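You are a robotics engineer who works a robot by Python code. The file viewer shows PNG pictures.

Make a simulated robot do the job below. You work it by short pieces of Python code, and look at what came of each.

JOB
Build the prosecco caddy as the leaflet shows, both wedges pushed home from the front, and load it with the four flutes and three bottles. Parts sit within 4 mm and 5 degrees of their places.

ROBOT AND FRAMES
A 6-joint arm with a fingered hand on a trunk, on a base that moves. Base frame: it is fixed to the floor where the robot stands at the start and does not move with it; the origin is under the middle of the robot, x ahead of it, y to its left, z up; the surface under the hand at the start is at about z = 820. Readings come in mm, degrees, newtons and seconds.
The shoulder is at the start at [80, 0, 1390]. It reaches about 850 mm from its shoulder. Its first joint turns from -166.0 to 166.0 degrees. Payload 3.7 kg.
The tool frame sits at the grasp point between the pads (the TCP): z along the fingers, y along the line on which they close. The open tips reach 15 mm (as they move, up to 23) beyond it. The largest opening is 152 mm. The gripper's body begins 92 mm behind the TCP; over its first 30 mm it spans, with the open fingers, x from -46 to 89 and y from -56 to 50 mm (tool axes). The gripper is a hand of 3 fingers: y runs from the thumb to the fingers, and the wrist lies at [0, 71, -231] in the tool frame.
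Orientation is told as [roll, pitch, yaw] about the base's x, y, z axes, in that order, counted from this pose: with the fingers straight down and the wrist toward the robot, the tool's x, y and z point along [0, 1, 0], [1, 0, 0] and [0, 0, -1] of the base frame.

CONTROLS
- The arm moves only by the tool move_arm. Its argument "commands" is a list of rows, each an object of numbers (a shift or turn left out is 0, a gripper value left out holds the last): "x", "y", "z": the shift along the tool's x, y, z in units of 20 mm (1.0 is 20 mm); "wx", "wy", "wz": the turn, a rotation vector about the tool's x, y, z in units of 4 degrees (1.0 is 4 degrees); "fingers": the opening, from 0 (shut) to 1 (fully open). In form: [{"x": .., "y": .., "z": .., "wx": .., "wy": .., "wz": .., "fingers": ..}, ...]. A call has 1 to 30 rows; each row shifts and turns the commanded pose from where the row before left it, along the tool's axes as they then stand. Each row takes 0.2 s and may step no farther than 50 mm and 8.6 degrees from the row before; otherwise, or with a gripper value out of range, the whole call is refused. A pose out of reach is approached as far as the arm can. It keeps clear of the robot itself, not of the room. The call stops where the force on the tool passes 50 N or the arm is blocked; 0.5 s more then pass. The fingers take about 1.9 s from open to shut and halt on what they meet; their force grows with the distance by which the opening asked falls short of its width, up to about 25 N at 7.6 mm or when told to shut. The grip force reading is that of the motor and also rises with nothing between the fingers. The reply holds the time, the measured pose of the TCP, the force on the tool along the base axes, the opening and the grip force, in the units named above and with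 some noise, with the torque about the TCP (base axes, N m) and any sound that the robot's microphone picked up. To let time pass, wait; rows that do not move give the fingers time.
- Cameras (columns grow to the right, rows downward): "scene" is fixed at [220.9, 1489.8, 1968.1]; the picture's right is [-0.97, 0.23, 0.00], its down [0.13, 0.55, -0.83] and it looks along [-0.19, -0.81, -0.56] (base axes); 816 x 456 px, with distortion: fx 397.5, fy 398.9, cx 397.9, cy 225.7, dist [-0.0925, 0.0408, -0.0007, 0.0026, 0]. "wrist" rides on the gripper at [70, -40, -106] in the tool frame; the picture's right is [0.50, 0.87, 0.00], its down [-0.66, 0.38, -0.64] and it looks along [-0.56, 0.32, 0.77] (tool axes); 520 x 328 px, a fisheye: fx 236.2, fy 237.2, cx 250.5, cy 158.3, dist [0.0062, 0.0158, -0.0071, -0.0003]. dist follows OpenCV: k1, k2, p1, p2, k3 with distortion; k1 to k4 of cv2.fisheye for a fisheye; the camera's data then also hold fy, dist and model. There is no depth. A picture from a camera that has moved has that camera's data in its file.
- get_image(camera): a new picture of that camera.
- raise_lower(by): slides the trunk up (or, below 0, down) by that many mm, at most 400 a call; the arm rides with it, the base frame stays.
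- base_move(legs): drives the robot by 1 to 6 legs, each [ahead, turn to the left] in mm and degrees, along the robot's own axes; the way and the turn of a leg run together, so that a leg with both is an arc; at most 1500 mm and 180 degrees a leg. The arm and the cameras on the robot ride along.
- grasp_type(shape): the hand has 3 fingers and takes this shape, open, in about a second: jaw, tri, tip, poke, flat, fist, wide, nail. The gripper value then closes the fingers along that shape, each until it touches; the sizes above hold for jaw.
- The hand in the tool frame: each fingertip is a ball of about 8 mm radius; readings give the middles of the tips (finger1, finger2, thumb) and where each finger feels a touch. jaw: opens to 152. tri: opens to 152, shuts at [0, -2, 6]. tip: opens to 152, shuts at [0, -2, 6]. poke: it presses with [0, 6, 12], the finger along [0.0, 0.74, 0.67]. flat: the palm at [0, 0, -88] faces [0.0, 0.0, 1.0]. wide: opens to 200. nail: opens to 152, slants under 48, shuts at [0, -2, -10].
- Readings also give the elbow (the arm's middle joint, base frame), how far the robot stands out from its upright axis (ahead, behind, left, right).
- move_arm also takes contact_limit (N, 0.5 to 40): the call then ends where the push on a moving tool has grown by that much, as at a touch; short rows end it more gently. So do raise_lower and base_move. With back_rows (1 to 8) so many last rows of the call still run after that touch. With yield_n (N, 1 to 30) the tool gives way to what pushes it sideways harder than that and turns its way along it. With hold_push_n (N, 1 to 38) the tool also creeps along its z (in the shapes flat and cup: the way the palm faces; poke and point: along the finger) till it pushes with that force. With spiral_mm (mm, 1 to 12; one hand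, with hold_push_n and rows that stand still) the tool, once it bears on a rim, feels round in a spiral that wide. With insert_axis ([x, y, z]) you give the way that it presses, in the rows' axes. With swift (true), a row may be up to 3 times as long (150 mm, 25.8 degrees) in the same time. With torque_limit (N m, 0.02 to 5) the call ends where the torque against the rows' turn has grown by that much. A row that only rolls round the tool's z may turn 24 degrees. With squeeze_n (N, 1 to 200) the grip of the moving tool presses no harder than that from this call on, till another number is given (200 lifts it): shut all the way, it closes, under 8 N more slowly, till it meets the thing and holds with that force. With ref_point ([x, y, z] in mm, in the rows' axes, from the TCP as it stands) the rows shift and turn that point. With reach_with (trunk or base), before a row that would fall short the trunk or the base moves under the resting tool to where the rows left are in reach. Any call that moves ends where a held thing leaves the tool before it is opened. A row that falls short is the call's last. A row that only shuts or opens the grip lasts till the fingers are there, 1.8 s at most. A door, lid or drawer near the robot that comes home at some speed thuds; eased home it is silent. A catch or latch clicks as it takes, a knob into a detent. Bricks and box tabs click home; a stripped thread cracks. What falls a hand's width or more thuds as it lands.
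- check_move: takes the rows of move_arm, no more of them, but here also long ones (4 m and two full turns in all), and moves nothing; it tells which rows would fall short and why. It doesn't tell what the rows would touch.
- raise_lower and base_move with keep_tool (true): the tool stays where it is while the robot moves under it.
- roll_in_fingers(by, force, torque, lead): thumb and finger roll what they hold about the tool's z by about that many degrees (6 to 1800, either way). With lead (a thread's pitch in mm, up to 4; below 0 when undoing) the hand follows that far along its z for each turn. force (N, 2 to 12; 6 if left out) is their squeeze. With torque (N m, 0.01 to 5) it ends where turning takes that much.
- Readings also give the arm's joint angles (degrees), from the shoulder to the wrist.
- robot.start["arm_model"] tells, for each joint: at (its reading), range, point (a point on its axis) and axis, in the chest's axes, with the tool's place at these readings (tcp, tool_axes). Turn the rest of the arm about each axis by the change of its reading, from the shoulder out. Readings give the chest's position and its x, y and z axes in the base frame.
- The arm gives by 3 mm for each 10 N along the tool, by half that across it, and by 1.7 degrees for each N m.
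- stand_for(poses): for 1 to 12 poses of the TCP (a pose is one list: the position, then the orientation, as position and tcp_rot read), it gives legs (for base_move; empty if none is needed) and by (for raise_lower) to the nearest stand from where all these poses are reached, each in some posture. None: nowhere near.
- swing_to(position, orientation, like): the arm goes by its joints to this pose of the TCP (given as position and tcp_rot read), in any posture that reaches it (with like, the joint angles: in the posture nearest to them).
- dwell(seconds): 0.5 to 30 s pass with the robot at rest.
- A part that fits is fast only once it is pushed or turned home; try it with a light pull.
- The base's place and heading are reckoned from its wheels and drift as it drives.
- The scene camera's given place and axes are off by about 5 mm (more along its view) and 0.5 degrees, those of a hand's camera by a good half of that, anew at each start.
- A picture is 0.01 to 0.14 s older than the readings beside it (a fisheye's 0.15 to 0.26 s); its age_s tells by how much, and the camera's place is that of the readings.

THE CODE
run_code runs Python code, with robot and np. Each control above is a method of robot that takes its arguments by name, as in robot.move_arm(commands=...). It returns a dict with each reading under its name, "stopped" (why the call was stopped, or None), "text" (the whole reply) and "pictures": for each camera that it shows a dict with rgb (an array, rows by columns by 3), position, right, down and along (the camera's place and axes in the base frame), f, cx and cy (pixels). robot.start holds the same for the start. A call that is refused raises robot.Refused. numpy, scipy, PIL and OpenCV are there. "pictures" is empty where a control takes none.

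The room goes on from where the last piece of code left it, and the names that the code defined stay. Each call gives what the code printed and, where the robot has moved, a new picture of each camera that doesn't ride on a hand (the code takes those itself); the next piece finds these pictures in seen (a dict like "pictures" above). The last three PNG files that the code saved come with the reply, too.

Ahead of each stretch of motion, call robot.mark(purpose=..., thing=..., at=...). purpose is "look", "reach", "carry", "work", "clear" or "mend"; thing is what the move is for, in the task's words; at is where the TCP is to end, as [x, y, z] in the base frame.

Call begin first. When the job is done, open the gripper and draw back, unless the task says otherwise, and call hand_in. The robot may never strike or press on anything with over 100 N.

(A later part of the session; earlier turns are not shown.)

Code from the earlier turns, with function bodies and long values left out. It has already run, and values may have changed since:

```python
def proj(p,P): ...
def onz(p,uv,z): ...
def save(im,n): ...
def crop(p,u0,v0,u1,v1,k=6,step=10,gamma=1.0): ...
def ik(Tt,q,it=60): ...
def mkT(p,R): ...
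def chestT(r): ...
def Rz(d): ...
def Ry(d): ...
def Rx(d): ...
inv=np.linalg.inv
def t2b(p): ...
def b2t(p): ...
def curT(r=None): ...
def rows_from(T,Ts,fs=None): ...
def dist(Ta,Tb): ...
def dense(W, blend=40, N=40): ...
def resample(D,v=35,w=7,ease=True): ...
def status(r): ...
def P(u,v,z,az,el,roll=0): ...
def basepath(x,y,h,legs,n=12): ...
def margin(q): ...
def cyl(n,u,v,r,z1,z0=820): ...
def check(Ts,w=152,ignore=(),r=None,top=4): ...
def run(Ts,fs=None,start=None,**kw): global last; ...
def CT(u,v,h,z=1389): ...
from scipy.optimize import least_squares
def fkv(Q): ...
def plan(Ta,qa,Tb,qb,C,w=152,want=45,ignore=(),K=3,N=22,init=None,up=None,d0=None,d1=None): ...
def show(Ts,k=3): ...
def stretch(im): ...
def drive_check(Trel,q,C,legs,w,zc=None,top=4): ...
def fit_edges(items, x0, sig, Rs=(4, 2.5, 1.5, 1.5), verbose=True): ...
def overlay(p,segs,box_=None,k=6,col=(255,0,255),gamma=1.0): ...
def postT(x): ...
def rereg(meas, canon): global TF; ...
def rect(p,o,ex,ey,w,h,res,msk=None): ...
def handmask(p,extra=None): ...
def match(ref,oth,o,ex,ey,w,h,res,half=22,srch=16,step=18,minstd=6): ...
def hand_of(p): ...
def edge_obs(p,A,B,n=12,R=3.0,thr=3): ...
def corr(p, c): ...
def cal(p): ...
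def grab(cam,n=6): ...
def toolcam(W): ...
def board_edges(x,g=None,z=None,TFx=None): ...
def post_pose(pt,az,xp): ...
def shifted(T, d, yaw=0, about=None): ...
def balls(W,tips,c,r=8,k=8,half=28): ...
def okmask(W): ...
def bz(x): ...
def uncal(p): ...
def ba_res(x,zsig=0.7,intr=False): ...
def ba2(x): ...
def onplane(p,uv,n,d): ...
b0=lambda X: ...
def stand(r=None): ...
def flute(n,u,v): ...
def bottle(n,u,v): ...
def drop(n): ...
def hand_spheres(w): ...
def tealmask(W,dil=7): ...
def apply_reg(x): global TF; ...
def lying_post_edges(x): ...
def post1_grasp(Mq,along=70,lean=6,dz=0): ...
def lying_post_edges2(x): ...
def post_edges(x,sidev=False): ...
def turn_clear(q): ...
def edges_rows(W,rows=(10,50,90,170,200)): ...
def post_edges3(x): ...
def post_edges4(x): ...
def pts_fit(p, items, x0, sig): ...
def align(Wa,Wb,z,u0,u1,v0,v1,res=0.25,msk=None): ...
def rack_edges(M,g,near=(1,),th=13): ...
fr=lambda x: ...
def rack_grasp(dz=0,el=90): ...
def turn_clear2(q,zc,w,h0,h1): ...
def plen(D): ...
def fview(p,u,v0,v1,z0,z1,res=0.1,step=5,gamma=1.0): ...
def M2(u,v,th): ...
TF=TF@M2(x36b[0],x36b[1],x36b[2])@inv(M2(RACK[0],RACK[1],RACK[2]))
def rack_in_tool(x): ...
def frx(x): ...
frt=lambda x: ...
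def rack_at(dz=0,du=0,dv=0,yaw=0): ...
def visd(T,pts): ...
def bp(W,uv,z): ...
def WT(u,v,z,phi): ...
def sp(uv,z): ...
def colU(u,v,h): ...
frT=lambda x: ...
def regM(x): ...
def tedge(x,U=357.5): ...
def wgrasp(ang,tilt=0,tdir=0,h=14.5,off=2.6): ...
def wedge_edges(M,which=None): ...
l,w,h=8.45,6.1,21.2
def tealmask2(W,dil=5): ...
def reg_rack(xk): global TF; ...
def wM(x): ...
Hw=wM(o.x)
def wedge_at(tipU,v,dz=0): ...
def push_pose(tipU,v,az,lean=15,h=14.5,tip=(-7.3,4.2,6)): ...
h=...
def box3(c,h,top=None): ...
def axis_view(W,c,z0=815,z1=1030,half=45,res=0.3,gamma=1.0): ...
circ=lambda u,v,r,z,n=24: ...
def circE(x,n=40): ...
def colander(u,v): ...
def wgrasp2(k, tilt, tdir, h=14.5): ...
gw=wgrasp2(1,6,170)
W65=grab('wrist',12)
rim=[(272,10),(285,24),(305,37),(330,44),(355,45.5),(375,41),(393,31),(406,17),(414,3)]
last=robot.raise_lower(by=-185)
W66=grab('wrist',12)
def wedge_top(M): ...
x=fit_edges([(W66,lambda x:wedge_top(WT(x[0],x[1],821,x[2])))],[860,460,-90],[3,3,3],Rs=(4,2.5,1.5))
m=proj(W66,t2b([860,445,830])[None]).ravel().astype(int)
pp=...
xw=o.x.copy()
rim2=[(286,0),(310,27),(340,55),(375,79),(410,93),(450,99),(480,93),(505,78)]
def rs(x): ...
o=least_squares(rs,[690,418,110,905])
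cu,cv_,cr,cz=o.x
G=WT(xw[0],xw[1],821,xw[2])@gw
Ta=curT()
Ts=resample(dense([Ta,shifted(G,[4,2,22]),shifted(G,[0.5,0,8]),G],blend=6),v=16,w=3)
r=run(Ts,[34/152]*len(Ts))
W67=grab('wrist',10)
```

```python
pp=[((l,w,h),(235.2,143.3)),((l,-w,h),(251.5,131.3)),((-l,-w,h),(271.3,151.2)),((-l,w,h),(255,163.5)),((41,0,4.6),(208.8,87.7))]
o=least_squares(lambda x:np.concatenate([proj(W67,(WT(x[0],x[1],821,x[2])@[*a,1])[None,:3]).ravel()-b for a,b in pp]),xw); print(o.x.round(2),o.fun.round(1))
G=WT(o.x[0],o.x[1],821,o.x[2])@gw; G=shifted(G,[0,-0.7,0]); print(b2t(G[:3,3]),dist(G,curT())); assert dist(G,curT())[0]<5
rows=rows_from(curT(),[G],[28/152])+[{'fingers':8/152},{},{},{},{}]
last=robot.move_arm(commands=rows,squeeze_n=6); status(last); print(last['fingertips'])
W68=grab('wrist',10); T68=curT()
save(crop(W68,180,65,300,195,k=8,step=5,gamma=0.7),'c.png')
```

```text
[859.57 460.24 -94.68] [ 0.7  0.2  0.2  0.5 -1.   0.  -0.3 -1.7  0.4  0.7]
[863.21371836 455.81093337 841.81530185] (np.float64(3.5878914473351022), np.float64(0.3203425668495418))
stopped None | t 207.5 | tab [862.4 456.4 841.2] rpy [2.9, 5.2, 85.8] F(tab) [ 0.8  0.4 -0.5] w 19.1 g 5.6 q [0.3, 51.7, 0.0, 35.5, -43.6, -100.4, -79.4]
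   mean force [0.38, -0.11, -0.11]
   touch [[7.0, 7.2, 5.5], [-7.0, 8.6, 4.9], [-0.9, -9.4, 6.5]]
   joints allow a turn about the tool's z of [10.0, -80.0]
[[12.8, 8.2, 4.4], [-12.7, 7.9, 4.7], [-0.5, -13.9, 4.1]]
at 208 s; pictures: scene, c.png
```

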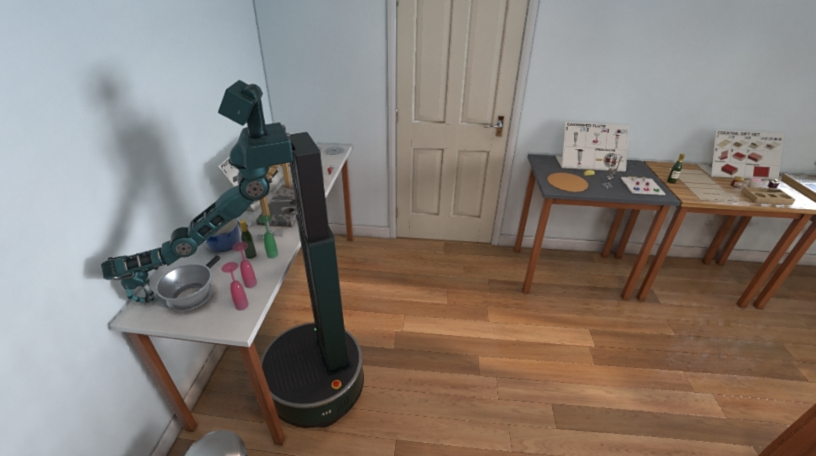

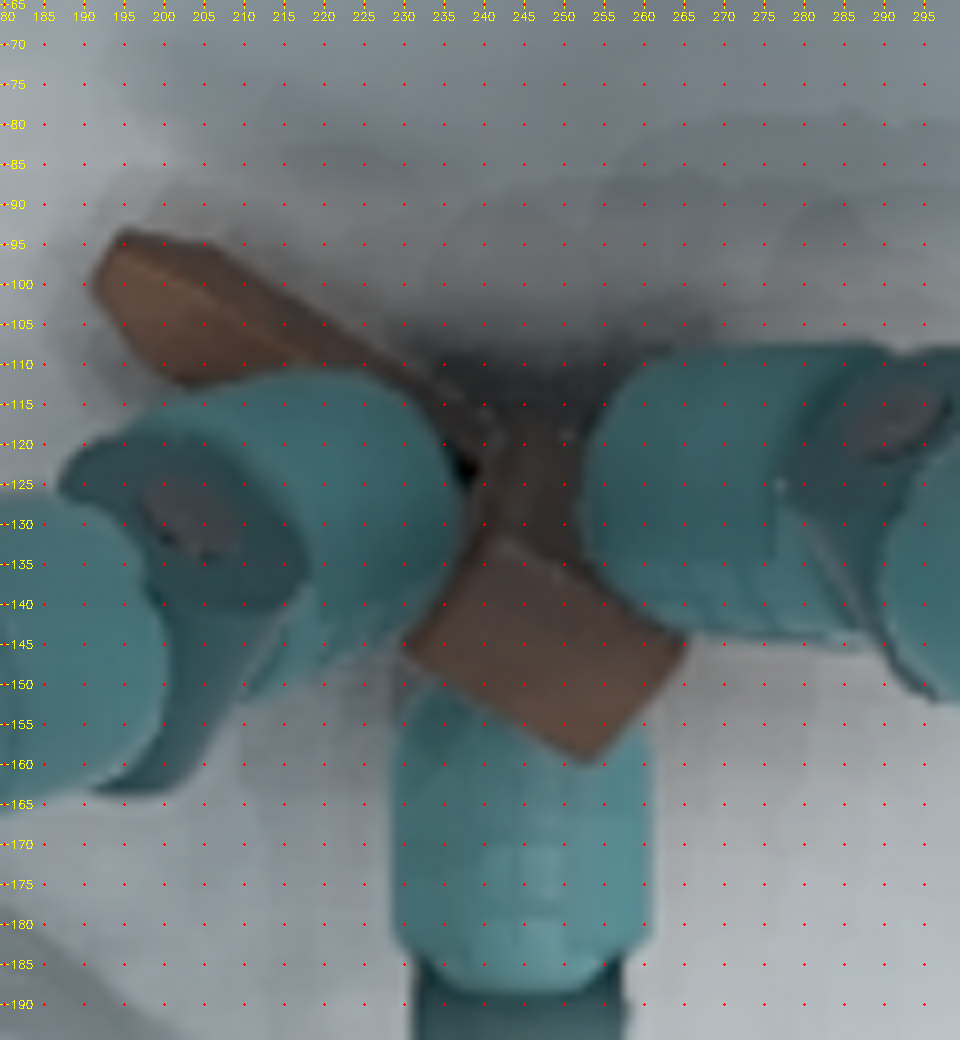

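```python
robot.mark(purpose='carry',thing='far wedge',at=t2b([535,-161,1100]).round(0).tolist())
Ta=curT(); Ts=[shifted(Ta,d) for d in([0,0,4],[1.5,1,15],[3,3,32],[3,4,48],[3,5,58])]
r=run(Ts); print(r['fingertips']); assert r['grip_force']>3 and r['width']>12
last=robot.raise_lower(by=182); status(last)
W69=grab('wrist',12)
save(crop(W69,180,80,280,175,k=10,step=5,gamma=0.6),'c.png')
```

```text
stopped None | t 209.0 | tab [866.8 461.7 898.9] rpy [2.9, 5.2, 85.8] F(tab) [ 0.3 -0.5  0.3] w 19.4 g 6.4 q [0.0, 52.0, 0.0, 47.4, -45.8, -109.3, -88.1]
   touch [[6.9, 6.7, 5.3], [-7.4, 7.7, 4.6], [-0.5, -7.9, 5.6]]
   joints allow a turn about the tool's z of [20.0, -80.0]
[[12.8, 8.2, 4.4], [-12.7, 7.9, 4.7], [-0.5, -13.9, 4.1]]
stopped None | t 211.7 | tab [ 864.4  463.9 1080.8] rpy [2.9, 5.2, 85.8] F(tab) [-0.5  0.6  0.3] w 20.0 g 6.6 q [-0.1, 52.0, 0.0, 48.0, -45.9, -109.7, -88.5]
   touch [[6.5, 6.7, 5.1], [-6.3, 7.2, 4.9], [-0.4, -7.7, 5.2]]
at 212 s; pictures: scene, c.png
```

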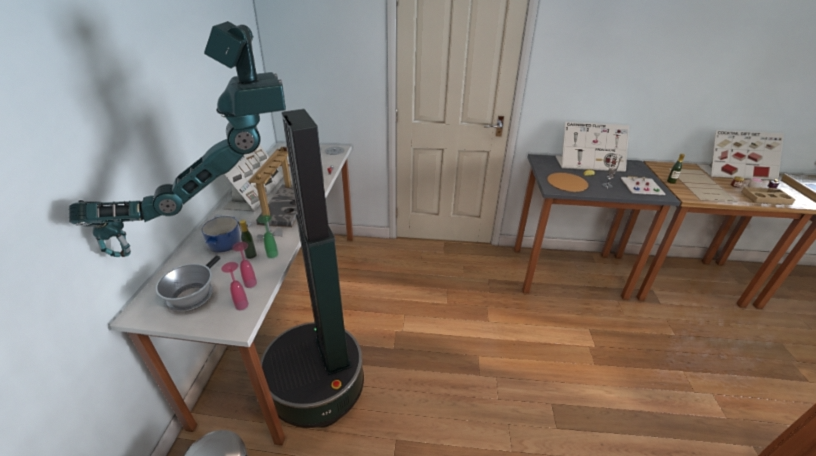

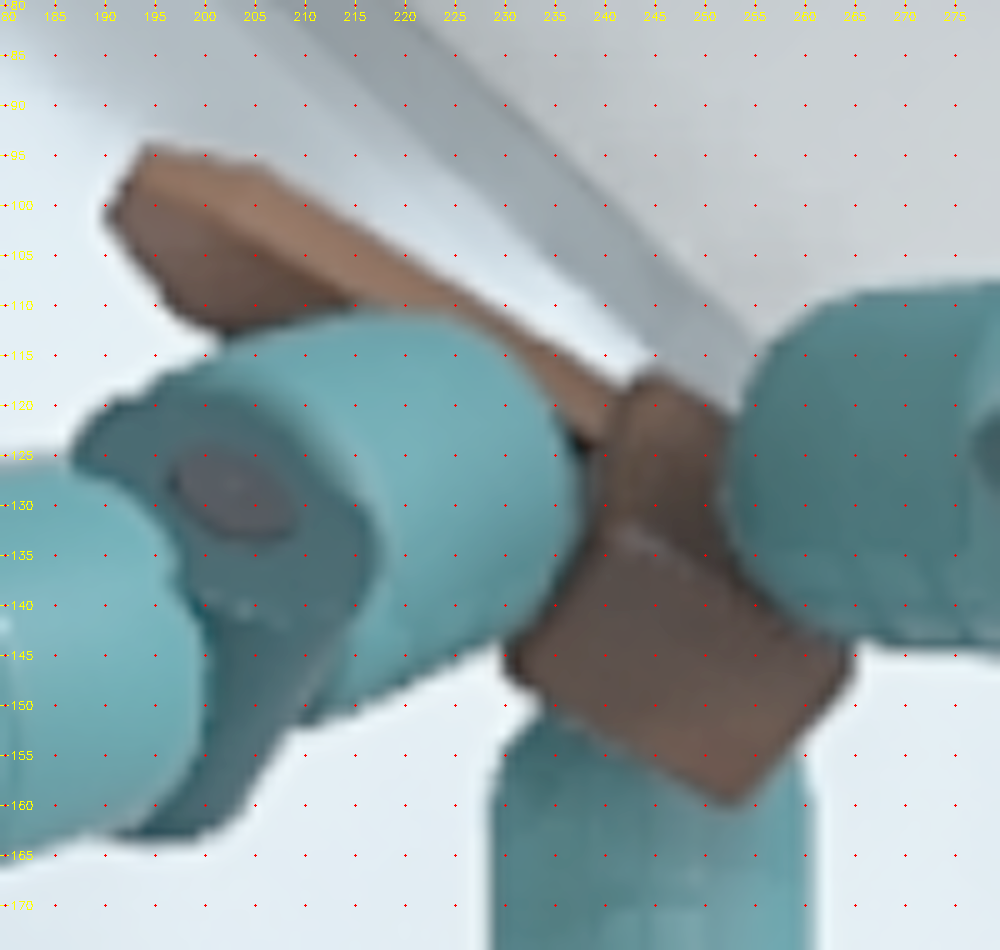

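```python
Wt=toolcam(W69)
pp=[((l,w,h),(228.7,145.7)),((l,-w,h),(241,130.8)),((-l,-w,h),(266,145)),((-l,w,h),(252.7,161)),((l,-w,0),(244,115.5)),((41,-2.1,0),(194.3,93.7)),((41,-2.1,4.6),(193,96.7)),((41,2.1,4.6),(189.7,101))]
def wM(x): return inv(T68)@TF@mkT(x[:3],Rz(x[5])@Ry(x[4])@Rx(x[3]))
def rs(x,k=1): return np.r_[np.concatenate([proj(Wt,(wM(x)@[*a,1])[None,:3]).ravel()-b for a,b in pp]),k*(x[2]-821)*0.5,k*x[3]*0.2,k*x[4]*0.2]
for k in(0,20,2):
    o=least_squares(rs,[861,459,821,0,0,-80],args=(k,)); print(k,o.x.round(2),o.fun.round(1))
Hw1=Hw.copy(); Hw=wM(o.x); HELD=[((Hw@[a,0,4,1])[:3],5,'wedge') for a in(0,12,24,36)]
SL=[-220.5,-291.4,-362.2,-433.1]
def best_az(u,v,z,C,azs):
    o_=[]
    for az in azs:
        T=P(u,v,z,az,90); Ct=inv(TF)@C; a=np.degrees(np.arctan2(v-Ct[1,3],u-Ct[0,3]-80))
        q,e=ik(inv(C)@T,[-a,25,0,100,20,-95,150])
        if e<0.5: o_.append((round(margin(q)),az,int(q[5]),int(q[6])))
    return max(o_) if o_ else None
for u,v in((130,-60),(100,-60),(100,-90),(70,-60),(130,-30),(100,-30)):
    C=CT(u,v,0,1479.7); print(u,v)
    q,e=ik(inv(C)@wedge_at(575,-161.4,0),[10,10,0,120,10,-100,160]); q2,e2=ik(inv(C)@wedge_at(545,-161.4,30),q); print('  L',round(e),round(margin(q)),q[5:].round(0),round(e2),q2[5:].round(0))
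    print('  slots',[best_az(575,s_,1095,C,[270]) for s_ in SL]); print('  front',[best_az(505,s_,1097,C,[260,270,280]) for s_ in SL])
    print('  picks',[best_az(a,b,1011,C,range(200,380,10)) for a,b in((452,94),(474,292),(459,420))],[best_az(531,-592,1011,CT(u,v,0,z),range(200,280,10)) for z in(1479,1400,1350)])
```

```text
0 [859.51 456.64 824.58   1.25   0.39 -79.08] [ 0.3  0.4 -0.5 -0.5 -0.2  0.8  0.9 -0.5 -0.9  0.2  0.5 -0.2 -0.1 -0.8  0.   0.5  0.   0.   0. ]
20 [860.86 457.34 821.02   0.01  -0.09 -79.07] [ 0.3 -0.1 -0.9 -0.3 -1.3  0.4  0.2 -1.6 -1.1  0.   1.4  0.3  0.8 -0.1  1.   1.   0.2  0.  -0.3]
2 [860.6  456.9  821.92   0.37  -1.36 -79.76] [ 0.6  0.2 -0.3 -0.  -0.8  0.6  0.5 -1.3 -1.3 -0.   0.8 -0.1  0.3 -0.4  0.4  0.7  0.9  0.1 -0.5]
130 -60
  L 0 11 [-99. 161.] 0 [-109.  163.]
  slots [(12, 270, -99, 160), (17, 270, -98, 152), (19, 270, -96, 144), (23, 270, -92, 136)]
  front [(10, 270, -105, 157), (13, 260, -102, 157), (15, 260, -100, 150), (18, 260, -96, 143)]
  picks [(19, 340, -91, 140), (31, 360, -84, 141), (36, 370, -72, 136)] [(5, 220, -44, 165), (21, 240, -66, 145), (24, 250, -77, 137)]
100 -60
  L 0 10 [-97. 162.] 0 [-107.  164.]
  slots [(11, 270, -96, 161), (19, 270, -95, 153), (22, 270, -92, 145), (27, 270, -88, 137)]
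  front [(12, 270, -102, 158), (13, 270, -102, 151), (17, 260, -97, 151), (21, 260, -93, 144)]
  picks [(23, 340, -92, 138), (31, 360, -83, 137), (36, 370, -71, 132)] [None, (14, 230, -59, 158), (20, 240, -69, 149)]
100 -90
  L 0 6 [-97. 166.] 0 [-106.  167.]
  slots [(8, 270, -96, 164), (15, 270, -95, 156), (21, 270, -93, 148), (25, 270, -90, 141)]
  front [(10, 280, -105, 154), (12, 270, -102, 154), (16, 260, -98, 154), (19, 260, -95, 147)]
  picks [(25, 340, -89, 142), (33, 360, -80, 139), (28, 360, -62, 142)] [(12, 230, -49, 157), (24, 250, -70, 139), (29, 250, -78, 142)]
70 -60
  L 0 9 [-95. 163.] 0 [-104.  164.]
  slots [(10, 270, -93, 161), (18, 270, -91, 154), (26, 270, -88, 146), (31, 270, -83, 137)]
  front [(12, 280, -102, 152), (15, 270, -99, 152), (19, 260, -94, 153), (25, 260, -90, 145)]
  picks [(26, 330, -88, 145), (32, 360, -82, 134), (32, 360, -65, 138)] [None, (-12, 230, -44, 156), (10, 230, -61, 161)]
130 -30
  L 0 13 [-100.  158.] 0 [-109.  159.]
  slots [(15, 270, -98, 156), (18, 270, -97, 149), (20, 270, -94, 141), (25, 270, -89, 133)]
  front [(10, 270, -105, 154), (13, 260, -101, 154), (16, 260, -99, 147), (20, 260, -94, 140)]
  picks [(17, 340, -94, 134), (28, 360, -86, 139), (36, 370, -77, 136)] [None, (6, 220, -53, 165), (15, 230, -64, 155)]
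100 -30
  L 0 13 [-98. 159.] 0 [-107.  160.]
  slots [(14, 270, -95, 157), (21, 270, -94, 150), (24, 270, -90, 142), (30, 270, -85, 133)]
  front [(12, 270, -102, 155), (16, 260, -99, 155), (19, 260, -96, 148), (24, 260, -91, 141)]
  picks [(21, 330, -90, 142), (28, 360, -86, 136), (39, 370, -76, 132)] [None, None, (2, 220, -55, 169)]
at 212 s; pictures: none, as the robot has not moved
```

```python
s=stand(); legs=[[-150,50],[-165,0],[-95,-52]]
e_=basepath(s[0],s[1],s[2],legs)[-1]; print(np.round(e_),'shoulder',np.round([e_[0]+80*np.cos(np.radians(e_[2])),e_[1]+80*np.sin(np.radians(e_[2]))]))
C=chestT(last); C1=CT(e_[0],e_[1],e_[2],s[3])
Tn=wedge_at(545,-135,42); qb,e=ik(inv(C1)@Tn,[45,15,0,130,15,-105,160]); print(qb.round(0),e,b2t(Tn[:3,3]))
Tb=C@inv(C1)@Tn; qa=np.array(last['joint angles'])
drive_check(inv(C)@Tb,qb,C,legs,20,top=6)
D=plan(curT(),qa,Tb,qb,C,w=20,want=70,K=4,d0=[-1,-0.5,0.2])
Ts=resample(D,v=45,w=10.5); qs=check(Ts,w=20,top=5); show(Ts,2); print(qs[::3].round(0))
print(robot.check_move(commands=rows_from(curT(),Ts)[:30])['text'])
```

```text
[ 131. -113.   28.] shoulder [202. -76.]
[  41.    8.    0.  147.   11. -112.  169.] 2.366810461045442 [ 505.25151788 -133.22850066 1141.84030278]
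drive end [ 131. -113.   27.] [('postLten', (34, 'wedge', 27)), ('rack', (42, 'wedge', 27)), ('colU', (54, '', 79)), ('postL', (59, 'wedge', 27)), ('fluteP1foot', (70, 'upper', 34)), ('column', (82, 'upper', 34))]
rows 32 ikerr 2.4 margin 0.0 maxdq 10.0 qend [  41.    8.    0.  147.   11. -112.  169.] [('wall', (26, 'fingerbase', 0)), ('fluteP1foot', (69, 'upper', 30)), ('fluteP1stem', (81, 'upper', 22)), ('column', (82, 'upper', 31)), ('fluteP2foot', (83, 'upper', 11))]
[[863, 463, 1082], [853, 455, 1076], [845, 442, 1063], [839, 427, 1057], [835, 410, 1057], [829, 391, 1061], [822, 371, 1066], [814, 351, 1071], [803, 333, 1076], [791, 315, 1082], [776, 299, 1089], [760, 284, 1096], [741, 270, 1104], [722, 258, 1114], [700, 246, 1126], [679, 236, 1139]]
[[  -2.   50.    0.   52.  -50. -109.  -89.]
 [  -8.   32.    0.   76.  -63. -109.  -72.]
 [  -7.   20.    0.   89.  -58. -109.  -41.]
 [  -5.   14.    0.   98.  -47. -109.  -12.]
 [  -2.   10.    0.  105.  -34. -110.   16.]
 [   3.    9.    0.  111.  -21. -109.   43.]
 [   8.    8.    0.  118.  -10. -109.   69.]
 [  14.    9.    0.  124.   -1. -108.   95.]
 [  21.    9.    0.  131.    5. -107.  121.]
 [  30.    9.    0.  138.    8. -108.  145.]
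 [  40.    8.    0.  146.   10. -111.  167.]]
every row is in reach
fingertips at the last pose, as now bent (base frame): [[711.0, -14.0, 1131.0], [713.0, 12.0, 1127.0], [734.0, -3.0, 1131.0]]
at 212 s; pictures: scene
```

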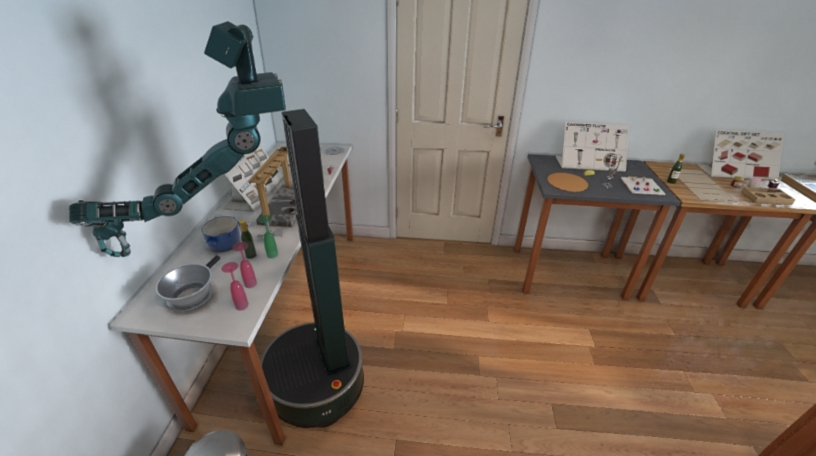

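```python
legs=[[-175,48],[-150,0],[-98,-52]]
e_=basepath(s[0],s[1],s[2],legs)[-1]; print(np.round(e_),'shoulder',np.round([e_[0]+80*np.cos(np.radians(e_[2])),e_[1]+80*np.sin(np.radians(e_[2]))]))
C1=CT(e_[0],e_[1],e_[2],s[3])
Tn=wedge_at(545,-160,35); qb,e=ik(inv(C1)@Tn,[45,15,0,130,15,-105,160]); print(qb.round(0),e,b2t(Tn[:3,3]))
print(ik(inv(C1)@wedge_at(575,-161.4,0),qb)[0].round(0))
Tb=C@inv(C1)@Tn
drive_check(inv(C)@Tb,qb,C,legs,20,top=6)
D=plan(curT(),qa,Tb,qb,C,w=20,want=70,K=4,d0=[-1,-0.5,0.2])
Ts=resample(D,v=45,w=11.6); qs=check(Ts,w=20,top=5); show(Ts,3)
rows=rows_from(curT(),Ts); print(max(np.linalg.norm([r['wx'],r['wy'],r['wz']])*4 for r in rows))
print(robot.check_move(commands=rows[:30])['text'])
```

```text
[ 108. -116.   26.] shoulder [180. -82.]
[  42.   10.    0.  142.   13. -109.  167.] 0.016267343795982707 [ 505.25151788 -158.22850066 1134.84030278]
[ 41.   9.   0. 132.  11. -98. 165.]
drive end [ 107. -116.   25.] [('postLten', (26, 'wedge', 25)), ('rack', (35, 'wedge', 25)), ('postL', (51, 'wedge', 25)), ('colU', (63, '', 34)), ('fluteP1foot', (72, 'upper', 34)), ('column', (82, 'upper', 34))]
rows 29 ikerr 0.0 margin 5.0 maxdq 11.0 qend [  42.   10.    0.  142.   13. -109.  167.] [('wall', (26, 'fingerbase', 0)), ('fluteP1foot', (70, 'upper', 14)), ('fluteP1stem', (82, 'upper', 17)), ('column', (82, 'upper', 28)), ('fluteP2foot', (84, 'upper', 9))]
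[[863, 463, 1082], [846, 444, 1066], [838, 418, 1057], [832, 388, 1062], [821, 354, 1071], [805, 321, 1080], [784, 293, 1092], [757, 268, 1106], [728, 246, 1120], [702, 229, 1133]]
11.408234082512418
every row is in reach
fingertips at the last pose, as now bent (base frame): [[717.0, -29.0, 1131.0], [721.0, -4.0, 1130.0], [741.0, -20.0, 1133.0]]
at 212 s; pictures: scene
```

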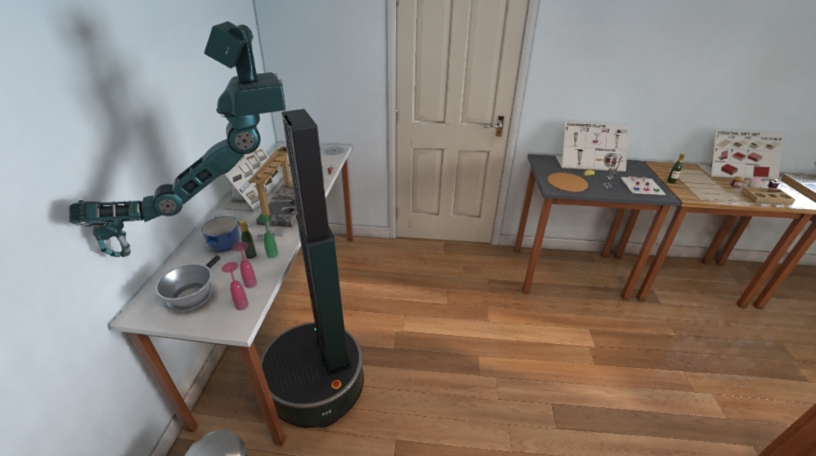

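```python
legs=[[-178,48],[-128,0],[-98,-52]]
e_=basepath(s[0],s[1],s[2],legs)[-1]; C1=CT(e_[0],e_[1],e_[2],s[3]); qb,e=ik(inv(C1)@Tn,qb); print(np.round(e_),qb.round(0)); Tb=C@inv(C1)@Tn
D=plan(curT(),qa,Tb,qb,C,w=20,want=70,K=4,d0=[-1,-0.5,0.2])
Ts=resample(D,v=45,w=11.6); qs=check(Ts,w=20,top=3); assert len(Ts)<=30
assert 'every row is in reach' in robot.check_move(commands=rows_from(curT(),Ts))['text']
r=run(Ts,swift=True); assert not r['stopped'] and dist(curT(),Tb)[0]<8 and r['width']>12
last=robot.base_move(legs=legs); status(last); print(stand())
W70=grab('wrist',12); W70['_ok']=tealmask2(W70)
save(overlay(W70,frT([575.1,-326.8,-90,1080.5])+bz([0,0,0,856.5]),box_=(0,0,520,328),k=3),'o.png')
```

```text
[111. -97.  26.] [  46.   10.    0.  141.   16. -109.  165.]
rows 29 ikerr 0.0 margin 6.0 maxdq 11.0 qend [  46.   10.    0.  141.   16. -109.  165.] [('wall', (27, 'fingerbase', 0)), ('fluteP1foot', (70, 'upper', 16)), ('fluteP1stem', (82, 'upper', 20))]
stopped None | t 218.0 | tab [ 698.5  206.3 1136.9] rpy [3.1, 3.6, 169.5] F(tab) [-0.   0.1  0.2] w 20.1 g 6.0 q [46.7, 10.8, 0.0, 141.2, 16.1, -109.8, 164.7]
   touch [[6.4, 7.1, 5.3], [-6.7, 8.8, 5.5], [0.0, -6.0, 2.4]]
   joints allow a turn about the tool's z of [10.0, -20.0]
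stopped None | t 223.7 | tab [ 506.9 -160.  1136.5] rpy [3.4, 3.9, 164.4] F(tab) [0.  0.2 0.2] w 19.0 g 6.2 q [46.4, 10.7, 0.0, 141.3, 15.5, -109.5, 164.7]
   touch [[6.8, 7.2, 4.9], [-7.1, 8.0, 4.9], [-0.8, -8.3, 4.7]]
[ 112.9  -92.5   24.8 1476.2]
at 224 s; pictures: scene, o.png
```

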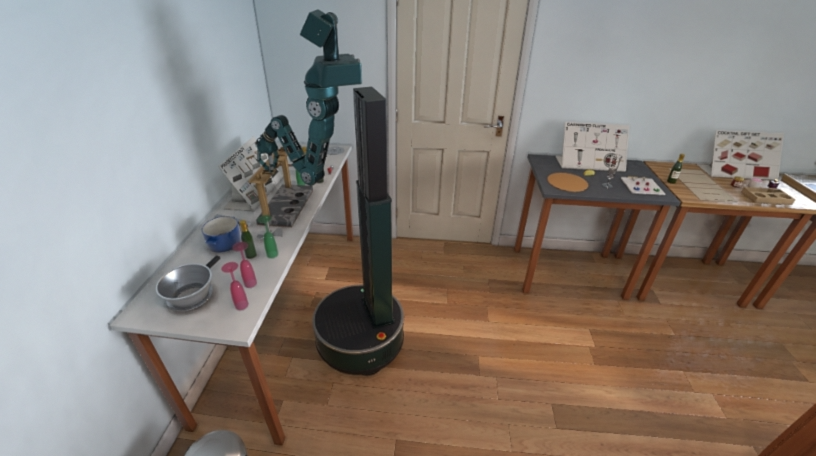

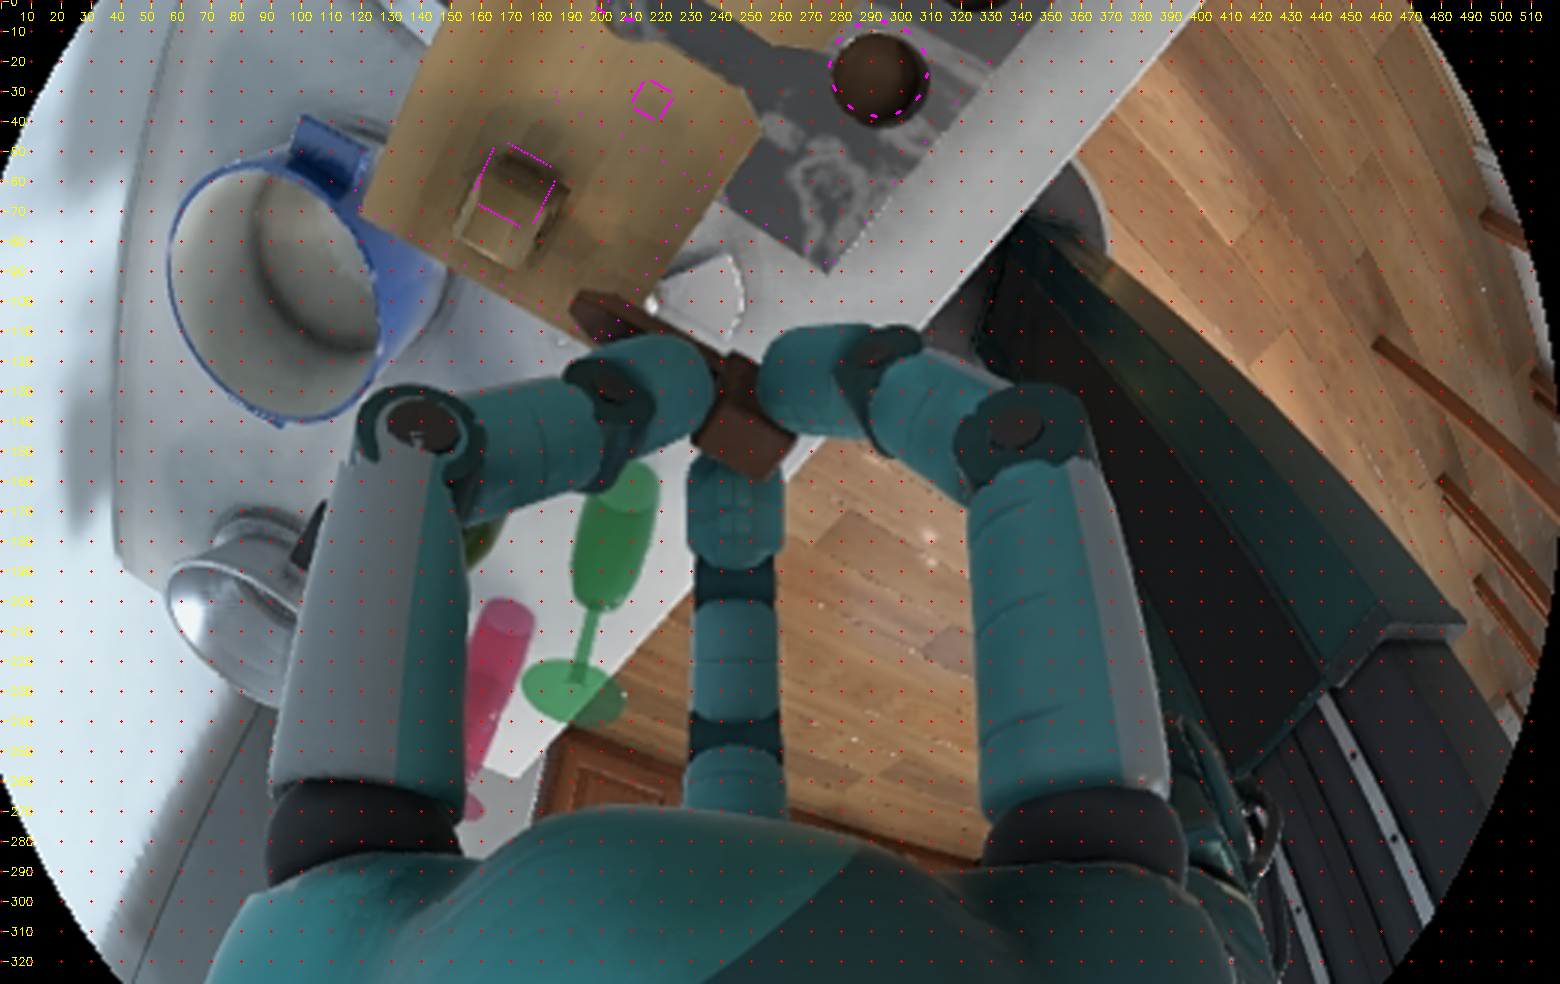

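```python
xb=fit_edges([(W70,bz)],[-2,2,0,856.5],[10,10,2,1],Rs=(5,2.5,1.5))
def rack_noholes(x): return [e for i,e in enumerate(frT(x)) if not(8<=i<16)]
xk=fit_edges([(W70,rack_noholes)],[572,-325,-90+xb[2],1080.5],[5,5,.3,1.5],Rs=(6,3,2,1.5))
reg_rack(xk); ZR=xk[3]
E=box3((575.1,-161.4),None,[(ZR+23.7,(4.3,4.3)),(ZR+18.3,(8.5,8.5)),(ZR,(8.8,8.8))])
save(overlay(W70,E+frT([575.1,-326.8,-90,ZR]),box_=(115,30,275,170),k=7,gamma=0.7),'o.png')
```

```text
fit [ -7.03   3.53  -1.49 856.55] sd [0.37 0.26 0.19 0.76] rms px 0.35 n 36
fit [ 564.84 -325.24  -91.58 1083.21] sd [0.57 0.47 0.22 0.79] rms px 0.45 n 13
stand [ 116.9 -106.6   26.3 1476.2]
at 224 s; pictures: o.png
```

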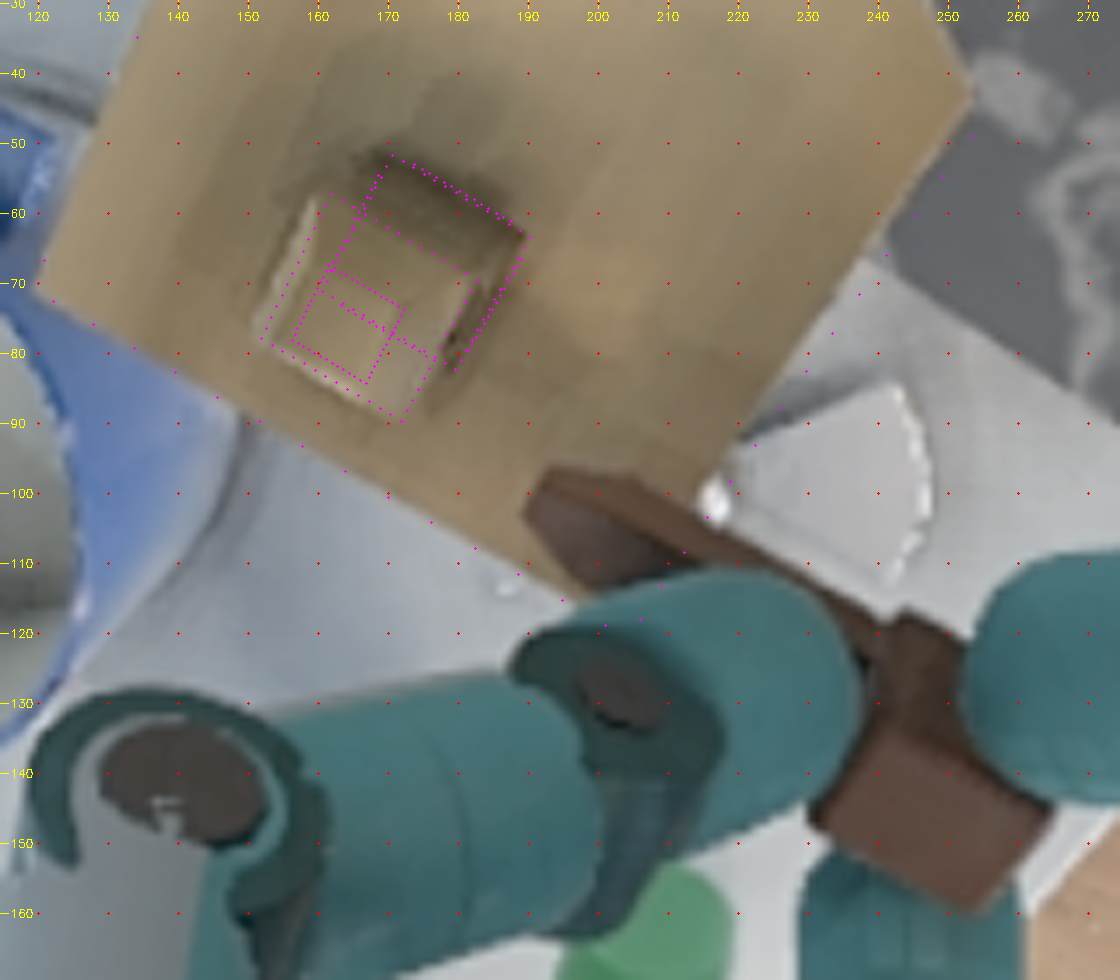

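```python
def rack_end(x,sg=-1):
    M=TF@mkT([x[0],x[1],x[3]],Rz(x[2])); f=lambda a,b:(M@[a,b,0,1])[:3]; hl,hw=191.8,41.45
    return [(f(sg*(hl-3),hw),f(sg*110,hw),24),(f(sg*hl,-hw+3),f(sg*hl,hw-3),24),(f(sg*(hl-3),-hw),f(sg*123,-hw),24),(f(sg*112.8,-33),f(sg*112.8,-10),8)]
ok=W70['_ok'].copy(); ok[92:125,186:245]=False; W70['_ok']=ok
xk=fit_edges([(W70,rack_end)],[575.1,-326.8,-90,1081],[5,5,.3,3],Rs=(5,3,2,1.5))
reg_rack(xk); ZR=xk[3]
E=box3((575.1,-161.4),None,[(ZR+23.7,(4.3,4.3)),(ZR+18.3,(8.5,8.5)),(ZR,(8.8,8.8))])
save(overlay(W70,E+rack_end([575.1,-326.8,-90,ZR]),box_=(115,0,275,125),k=7,gamma=0.7),'o.png')
save(crop(W70,180,80,280,175,k=10,step=5,gamma=0.6),'c.png')
```

```text
fit [ 578.11 -325.4   -89.43 1081.04] sd [0.46 0.12 0.16 0.25] rms px 0.34 n 54
stand [ 116.1 -103.4   25.8 1476.2]
at 224 s; pictures: o.png, c.png
```

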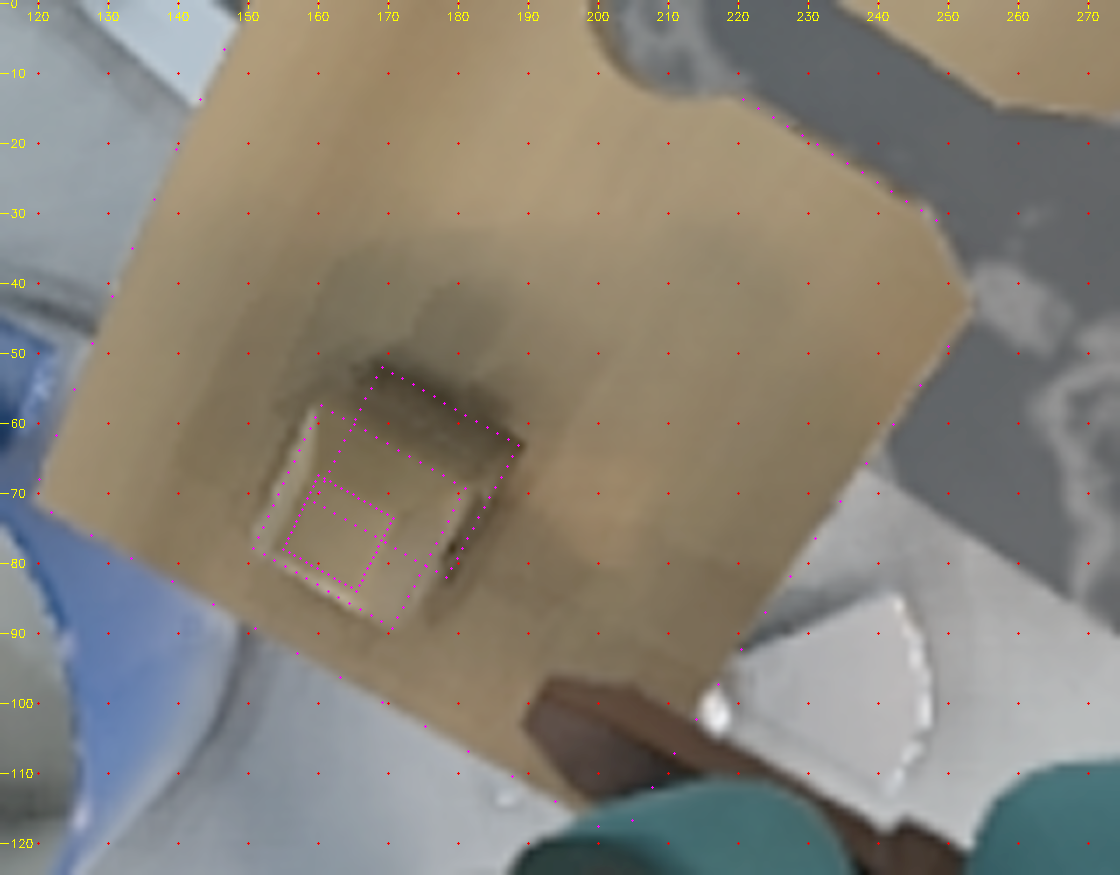

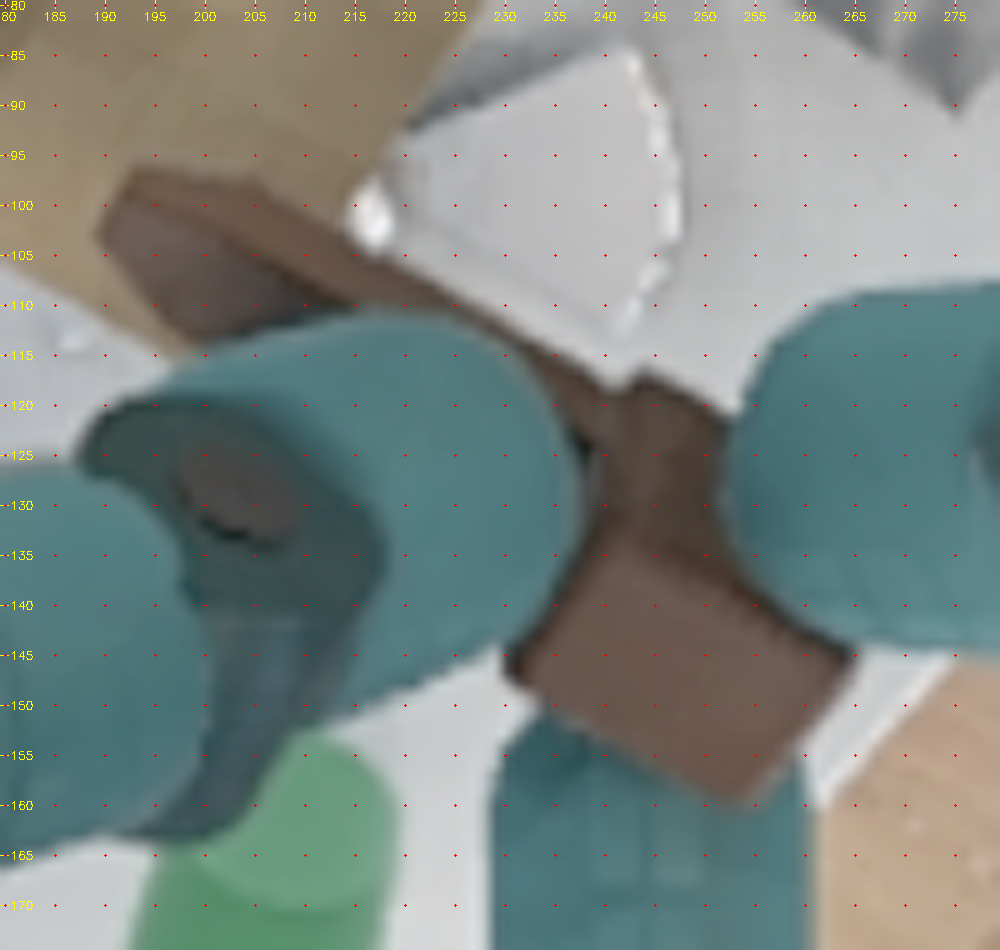

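```python
Wt=toolcam(W70)
pp=[((l,w,h),(229,146.2)),((l,-w,h),(241,131.3)),((-l,-w,h),(266,145)),((-l,w,h),(253.2,161)),((l,-w,0),(243.7,115.7)),((41,-2.1,0),(193,95.9)),((41,-2.1,4.6),(191.8,99)),((41,2.1,4.6),(188.9,103.2))]
Hw0=Hw.copy()
def wM(x): return Hw0@mkT([0,0,14.5],np.eye(3))@mkT(x[:3],Rz(x[5])@Ry(x[4])@Rx(x[3]))@mkT([0,0,-14.5],np.eye(3))
def rs(x): return np.r_[np.concatenate([proj(Wt,(wM(x)@[*a,1])[None,:3]).ravel()-b for a,b in pp])/0.5,x[:3]/0.7,x[3:]/2]
o=least_squares(rs,np.zeros(6)); print(o.x.round(2)); Hw=wM(o.x)
VM=-161.4; ZR=1080.8
robot.mark(purpose='carry',thing='far wedge',at=wedge_at(577,VM)[:3,3].round(0).tolist())
Ta=curT(); Ts=resample(dense([Ta,wedge_at(566.3-11,VM,8),wedge_at(566.3-4.5,VM,1.5)],blend=8),v=14,w=3); qs=check(Ts,19); show(Ts,1)
assert 'every row is in reach' in robot.check_move(commands=rows_from(curT(),Ts))['text']
r=run(Ts)
W71=grab('wrist',16); W71['_ok']=tealmask2(W71); W71['_ok'][92:125,186:245]=False
xk=fit_edges([(W71,rack_end)],[575.1,-326.8,-90,1081],[5,5,.1,3],Rs=(5,3,2,1.5))
Mk=TF@mkT([xk[0],xk[1],xk[3]],Rz(xk[2]+90))@mkT([-575.1,326.8,0],np.eye(3))
print('wedge in rack frame',[(inv(Mk)@curT()@Hw@[a,0,0,1])[:3].round(1).tolist() for a in(-8,41)])
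save(crop(W71,140,65,250,150,k=10,step=5,gamma=0.6),'c.png')
```

```text
[-0.05 -0.2   0.68  0.49 -0.37  1.69]
rows 5 ikerr 0.0 margin 6.0 maxdq 3.0 qend [  44.    7.    0.  136.   12. -100.  164.] [('rack', (0, 'wedge', 4)), ('postLten', (5, 'wedge', 4)), ('postL', (13, 'wedge', 4)), ('column', (83, 'upper', 4))]
[[512, -163, 1132], [513, -162, 1123], [516, -160, 1110], [520, -159, 1103], [522, -159, 1101]]
stopped None | t 225.1 | tab [ 520.9 -159.3 1101.2] rpy [3.6, 3.2, 162.9] F(tab) [0.1 0.4 0.3] w 19.0 g 6.1 q [43.8, 6.5, 0.0, 135.8, 11.7, -100.0, 164.4]
   touch [[7.3, 7.4, 5.2], [-7.3, 8.2, 5.0], [-0.6, -7.9, 6.2]]
   joints allow a turn about the tool's z of [10.0, -40.0]
fit [ 578.74 -323.98  -89.75 1081.02] sd [0.35 0.1  0.13 0.17] rms px 0.3 n 41
wedge in rack frame [[508.5, -163.8, 1.7], [557.5, -164.0, 1.5]]
at 225 s; pictures: scene, c.png
```

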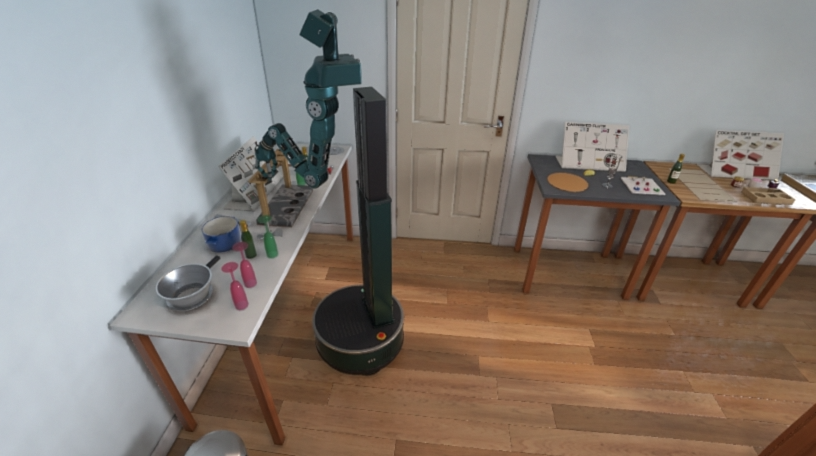

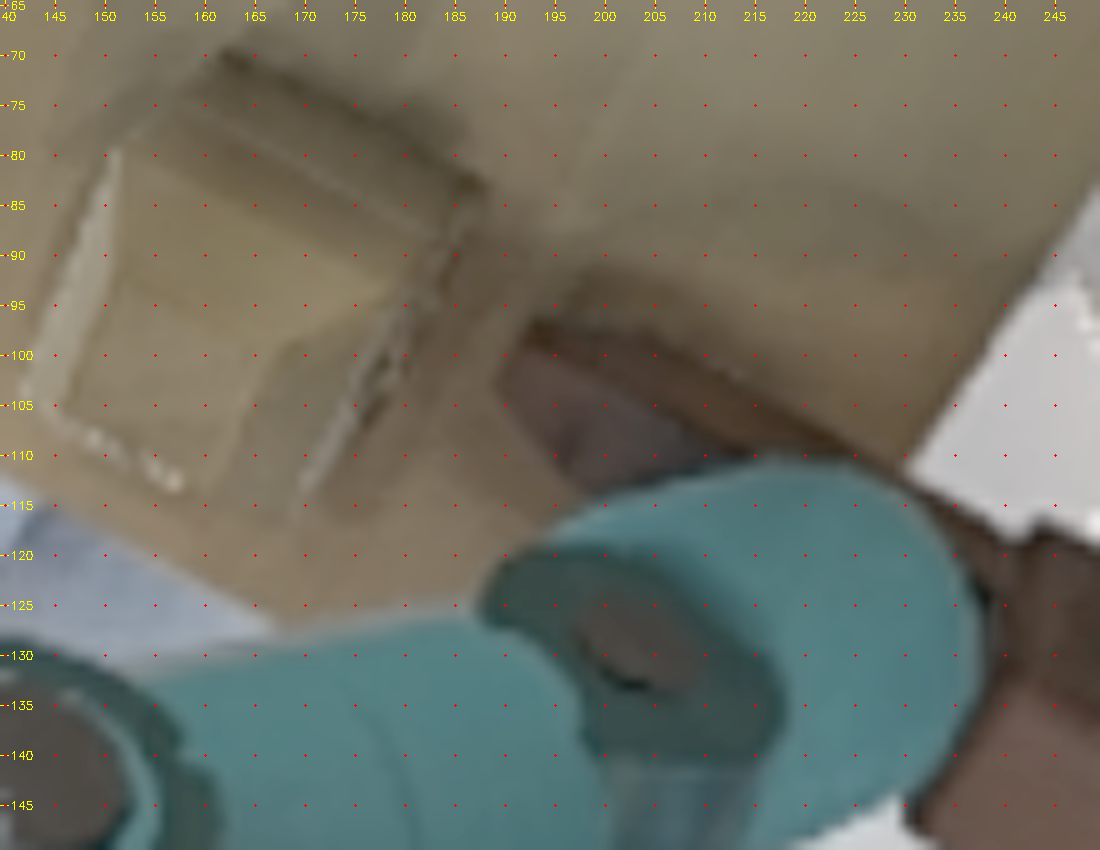

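```python
f_=lambda uv,z:(inv(Mk)@np.r_[np.ravel(onz(W71,uv,xk[3]+z)),1])[:3].round(1)
print('hole corners',f_((188,82.7),0),f_((162,69),0),'tip br',f_((192.7,96.3),1.5),'mortise marks',f_((178.5,99),7),f_((175.8,107.5),7))
print('top',f_((151.5,91.7),23.7),f_((167,99.5),23.7),f_((160,114.5),23.7),f_((145.5,106),23.7))
Ta=curT(); Ts=[shifted(Ta,d) for d in([2,1.5,-0.4],[4.5,2.5,-0.8],[7,2.6,-0.8],[9.5,2.6,-0.8],[12,2.6,-0.8],[14.5,2.6,-0.8],[17,2.6,-0.8],[19.5,2.6,-0.8])]
robot.mark(purpose='work',thing='wedge into the left post',at=Ts[-1][:3,3].round(0).tolist())
r=run(Ts,contact_limit=2.5); print(r['fingertips'])
W72=grab('wrist',16); W72['_ok']=tealmask2(W72); W72['_ok'][92:125,186:245]=False
xk=fit_edges([(W72,rack_end)],xk,[5,5,.1,3],Rs=(5,3,2,1.5))
Mk=TF@mkT([xk[0],xk[1],xk[3]],Rz(xk[2]+90))@mkT([-575.1,326.8,0],np.eye(3))
print('wedge in rack frame',[(inv(Mk)@curT()@Hw@[a,0,0,1])[:3].round(1).tolist() for a in(-8,41)])
save(crop(W72,150,70,275,170,k=9,step=5,gamma=0.6),'c.png')
```

```text
hole corners [ 566.2 -170.7    0. ] [ 584.8 -170.6    0. ] tip br [ 559.5 -164.9    1.5] mortise marks [ 566.3 -161.4    7. ] [ 565.5 -155.3    7. ]
top [ 580.  -166.1   23.7] [ 570.3 -166.3   23.7] [ 570.5 -156.    23.7] [ 580.1 -156.4   23.7]
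stopped None | t 227.1 | tab [ 541.7 -156.3 1101.1] rpy [3.6, 3.3, 162.9] F(tab) [-0.5  0.   0.1] w 18.9 g 5.9 q [42.0, 9.0, 0.0, 132.2, 10.4, -98.6, 165.3]
   touch [[7.0, 7.4, 5.2], [-6.4, 8.1, 5.3], [0.0, -8.3, 4.7]]
   joints allow a turn about the tool's z of [0.0, -40.0]
[[12.8, 8.2, 4.4], [-12.7, 7.9, 4.7], [-0.5, -13.9, 4.1]]
fit [ 579.96 -324.37  -89.56 1079.65] sd [0.35 0.1  0.12 0.19] rms px 0.36 n 42
wedge in rack frame [[528.7, -160.4, 2.9], [577.7, -160.7, 2.8]]
at 227 s; pictures: scene, c.png
```

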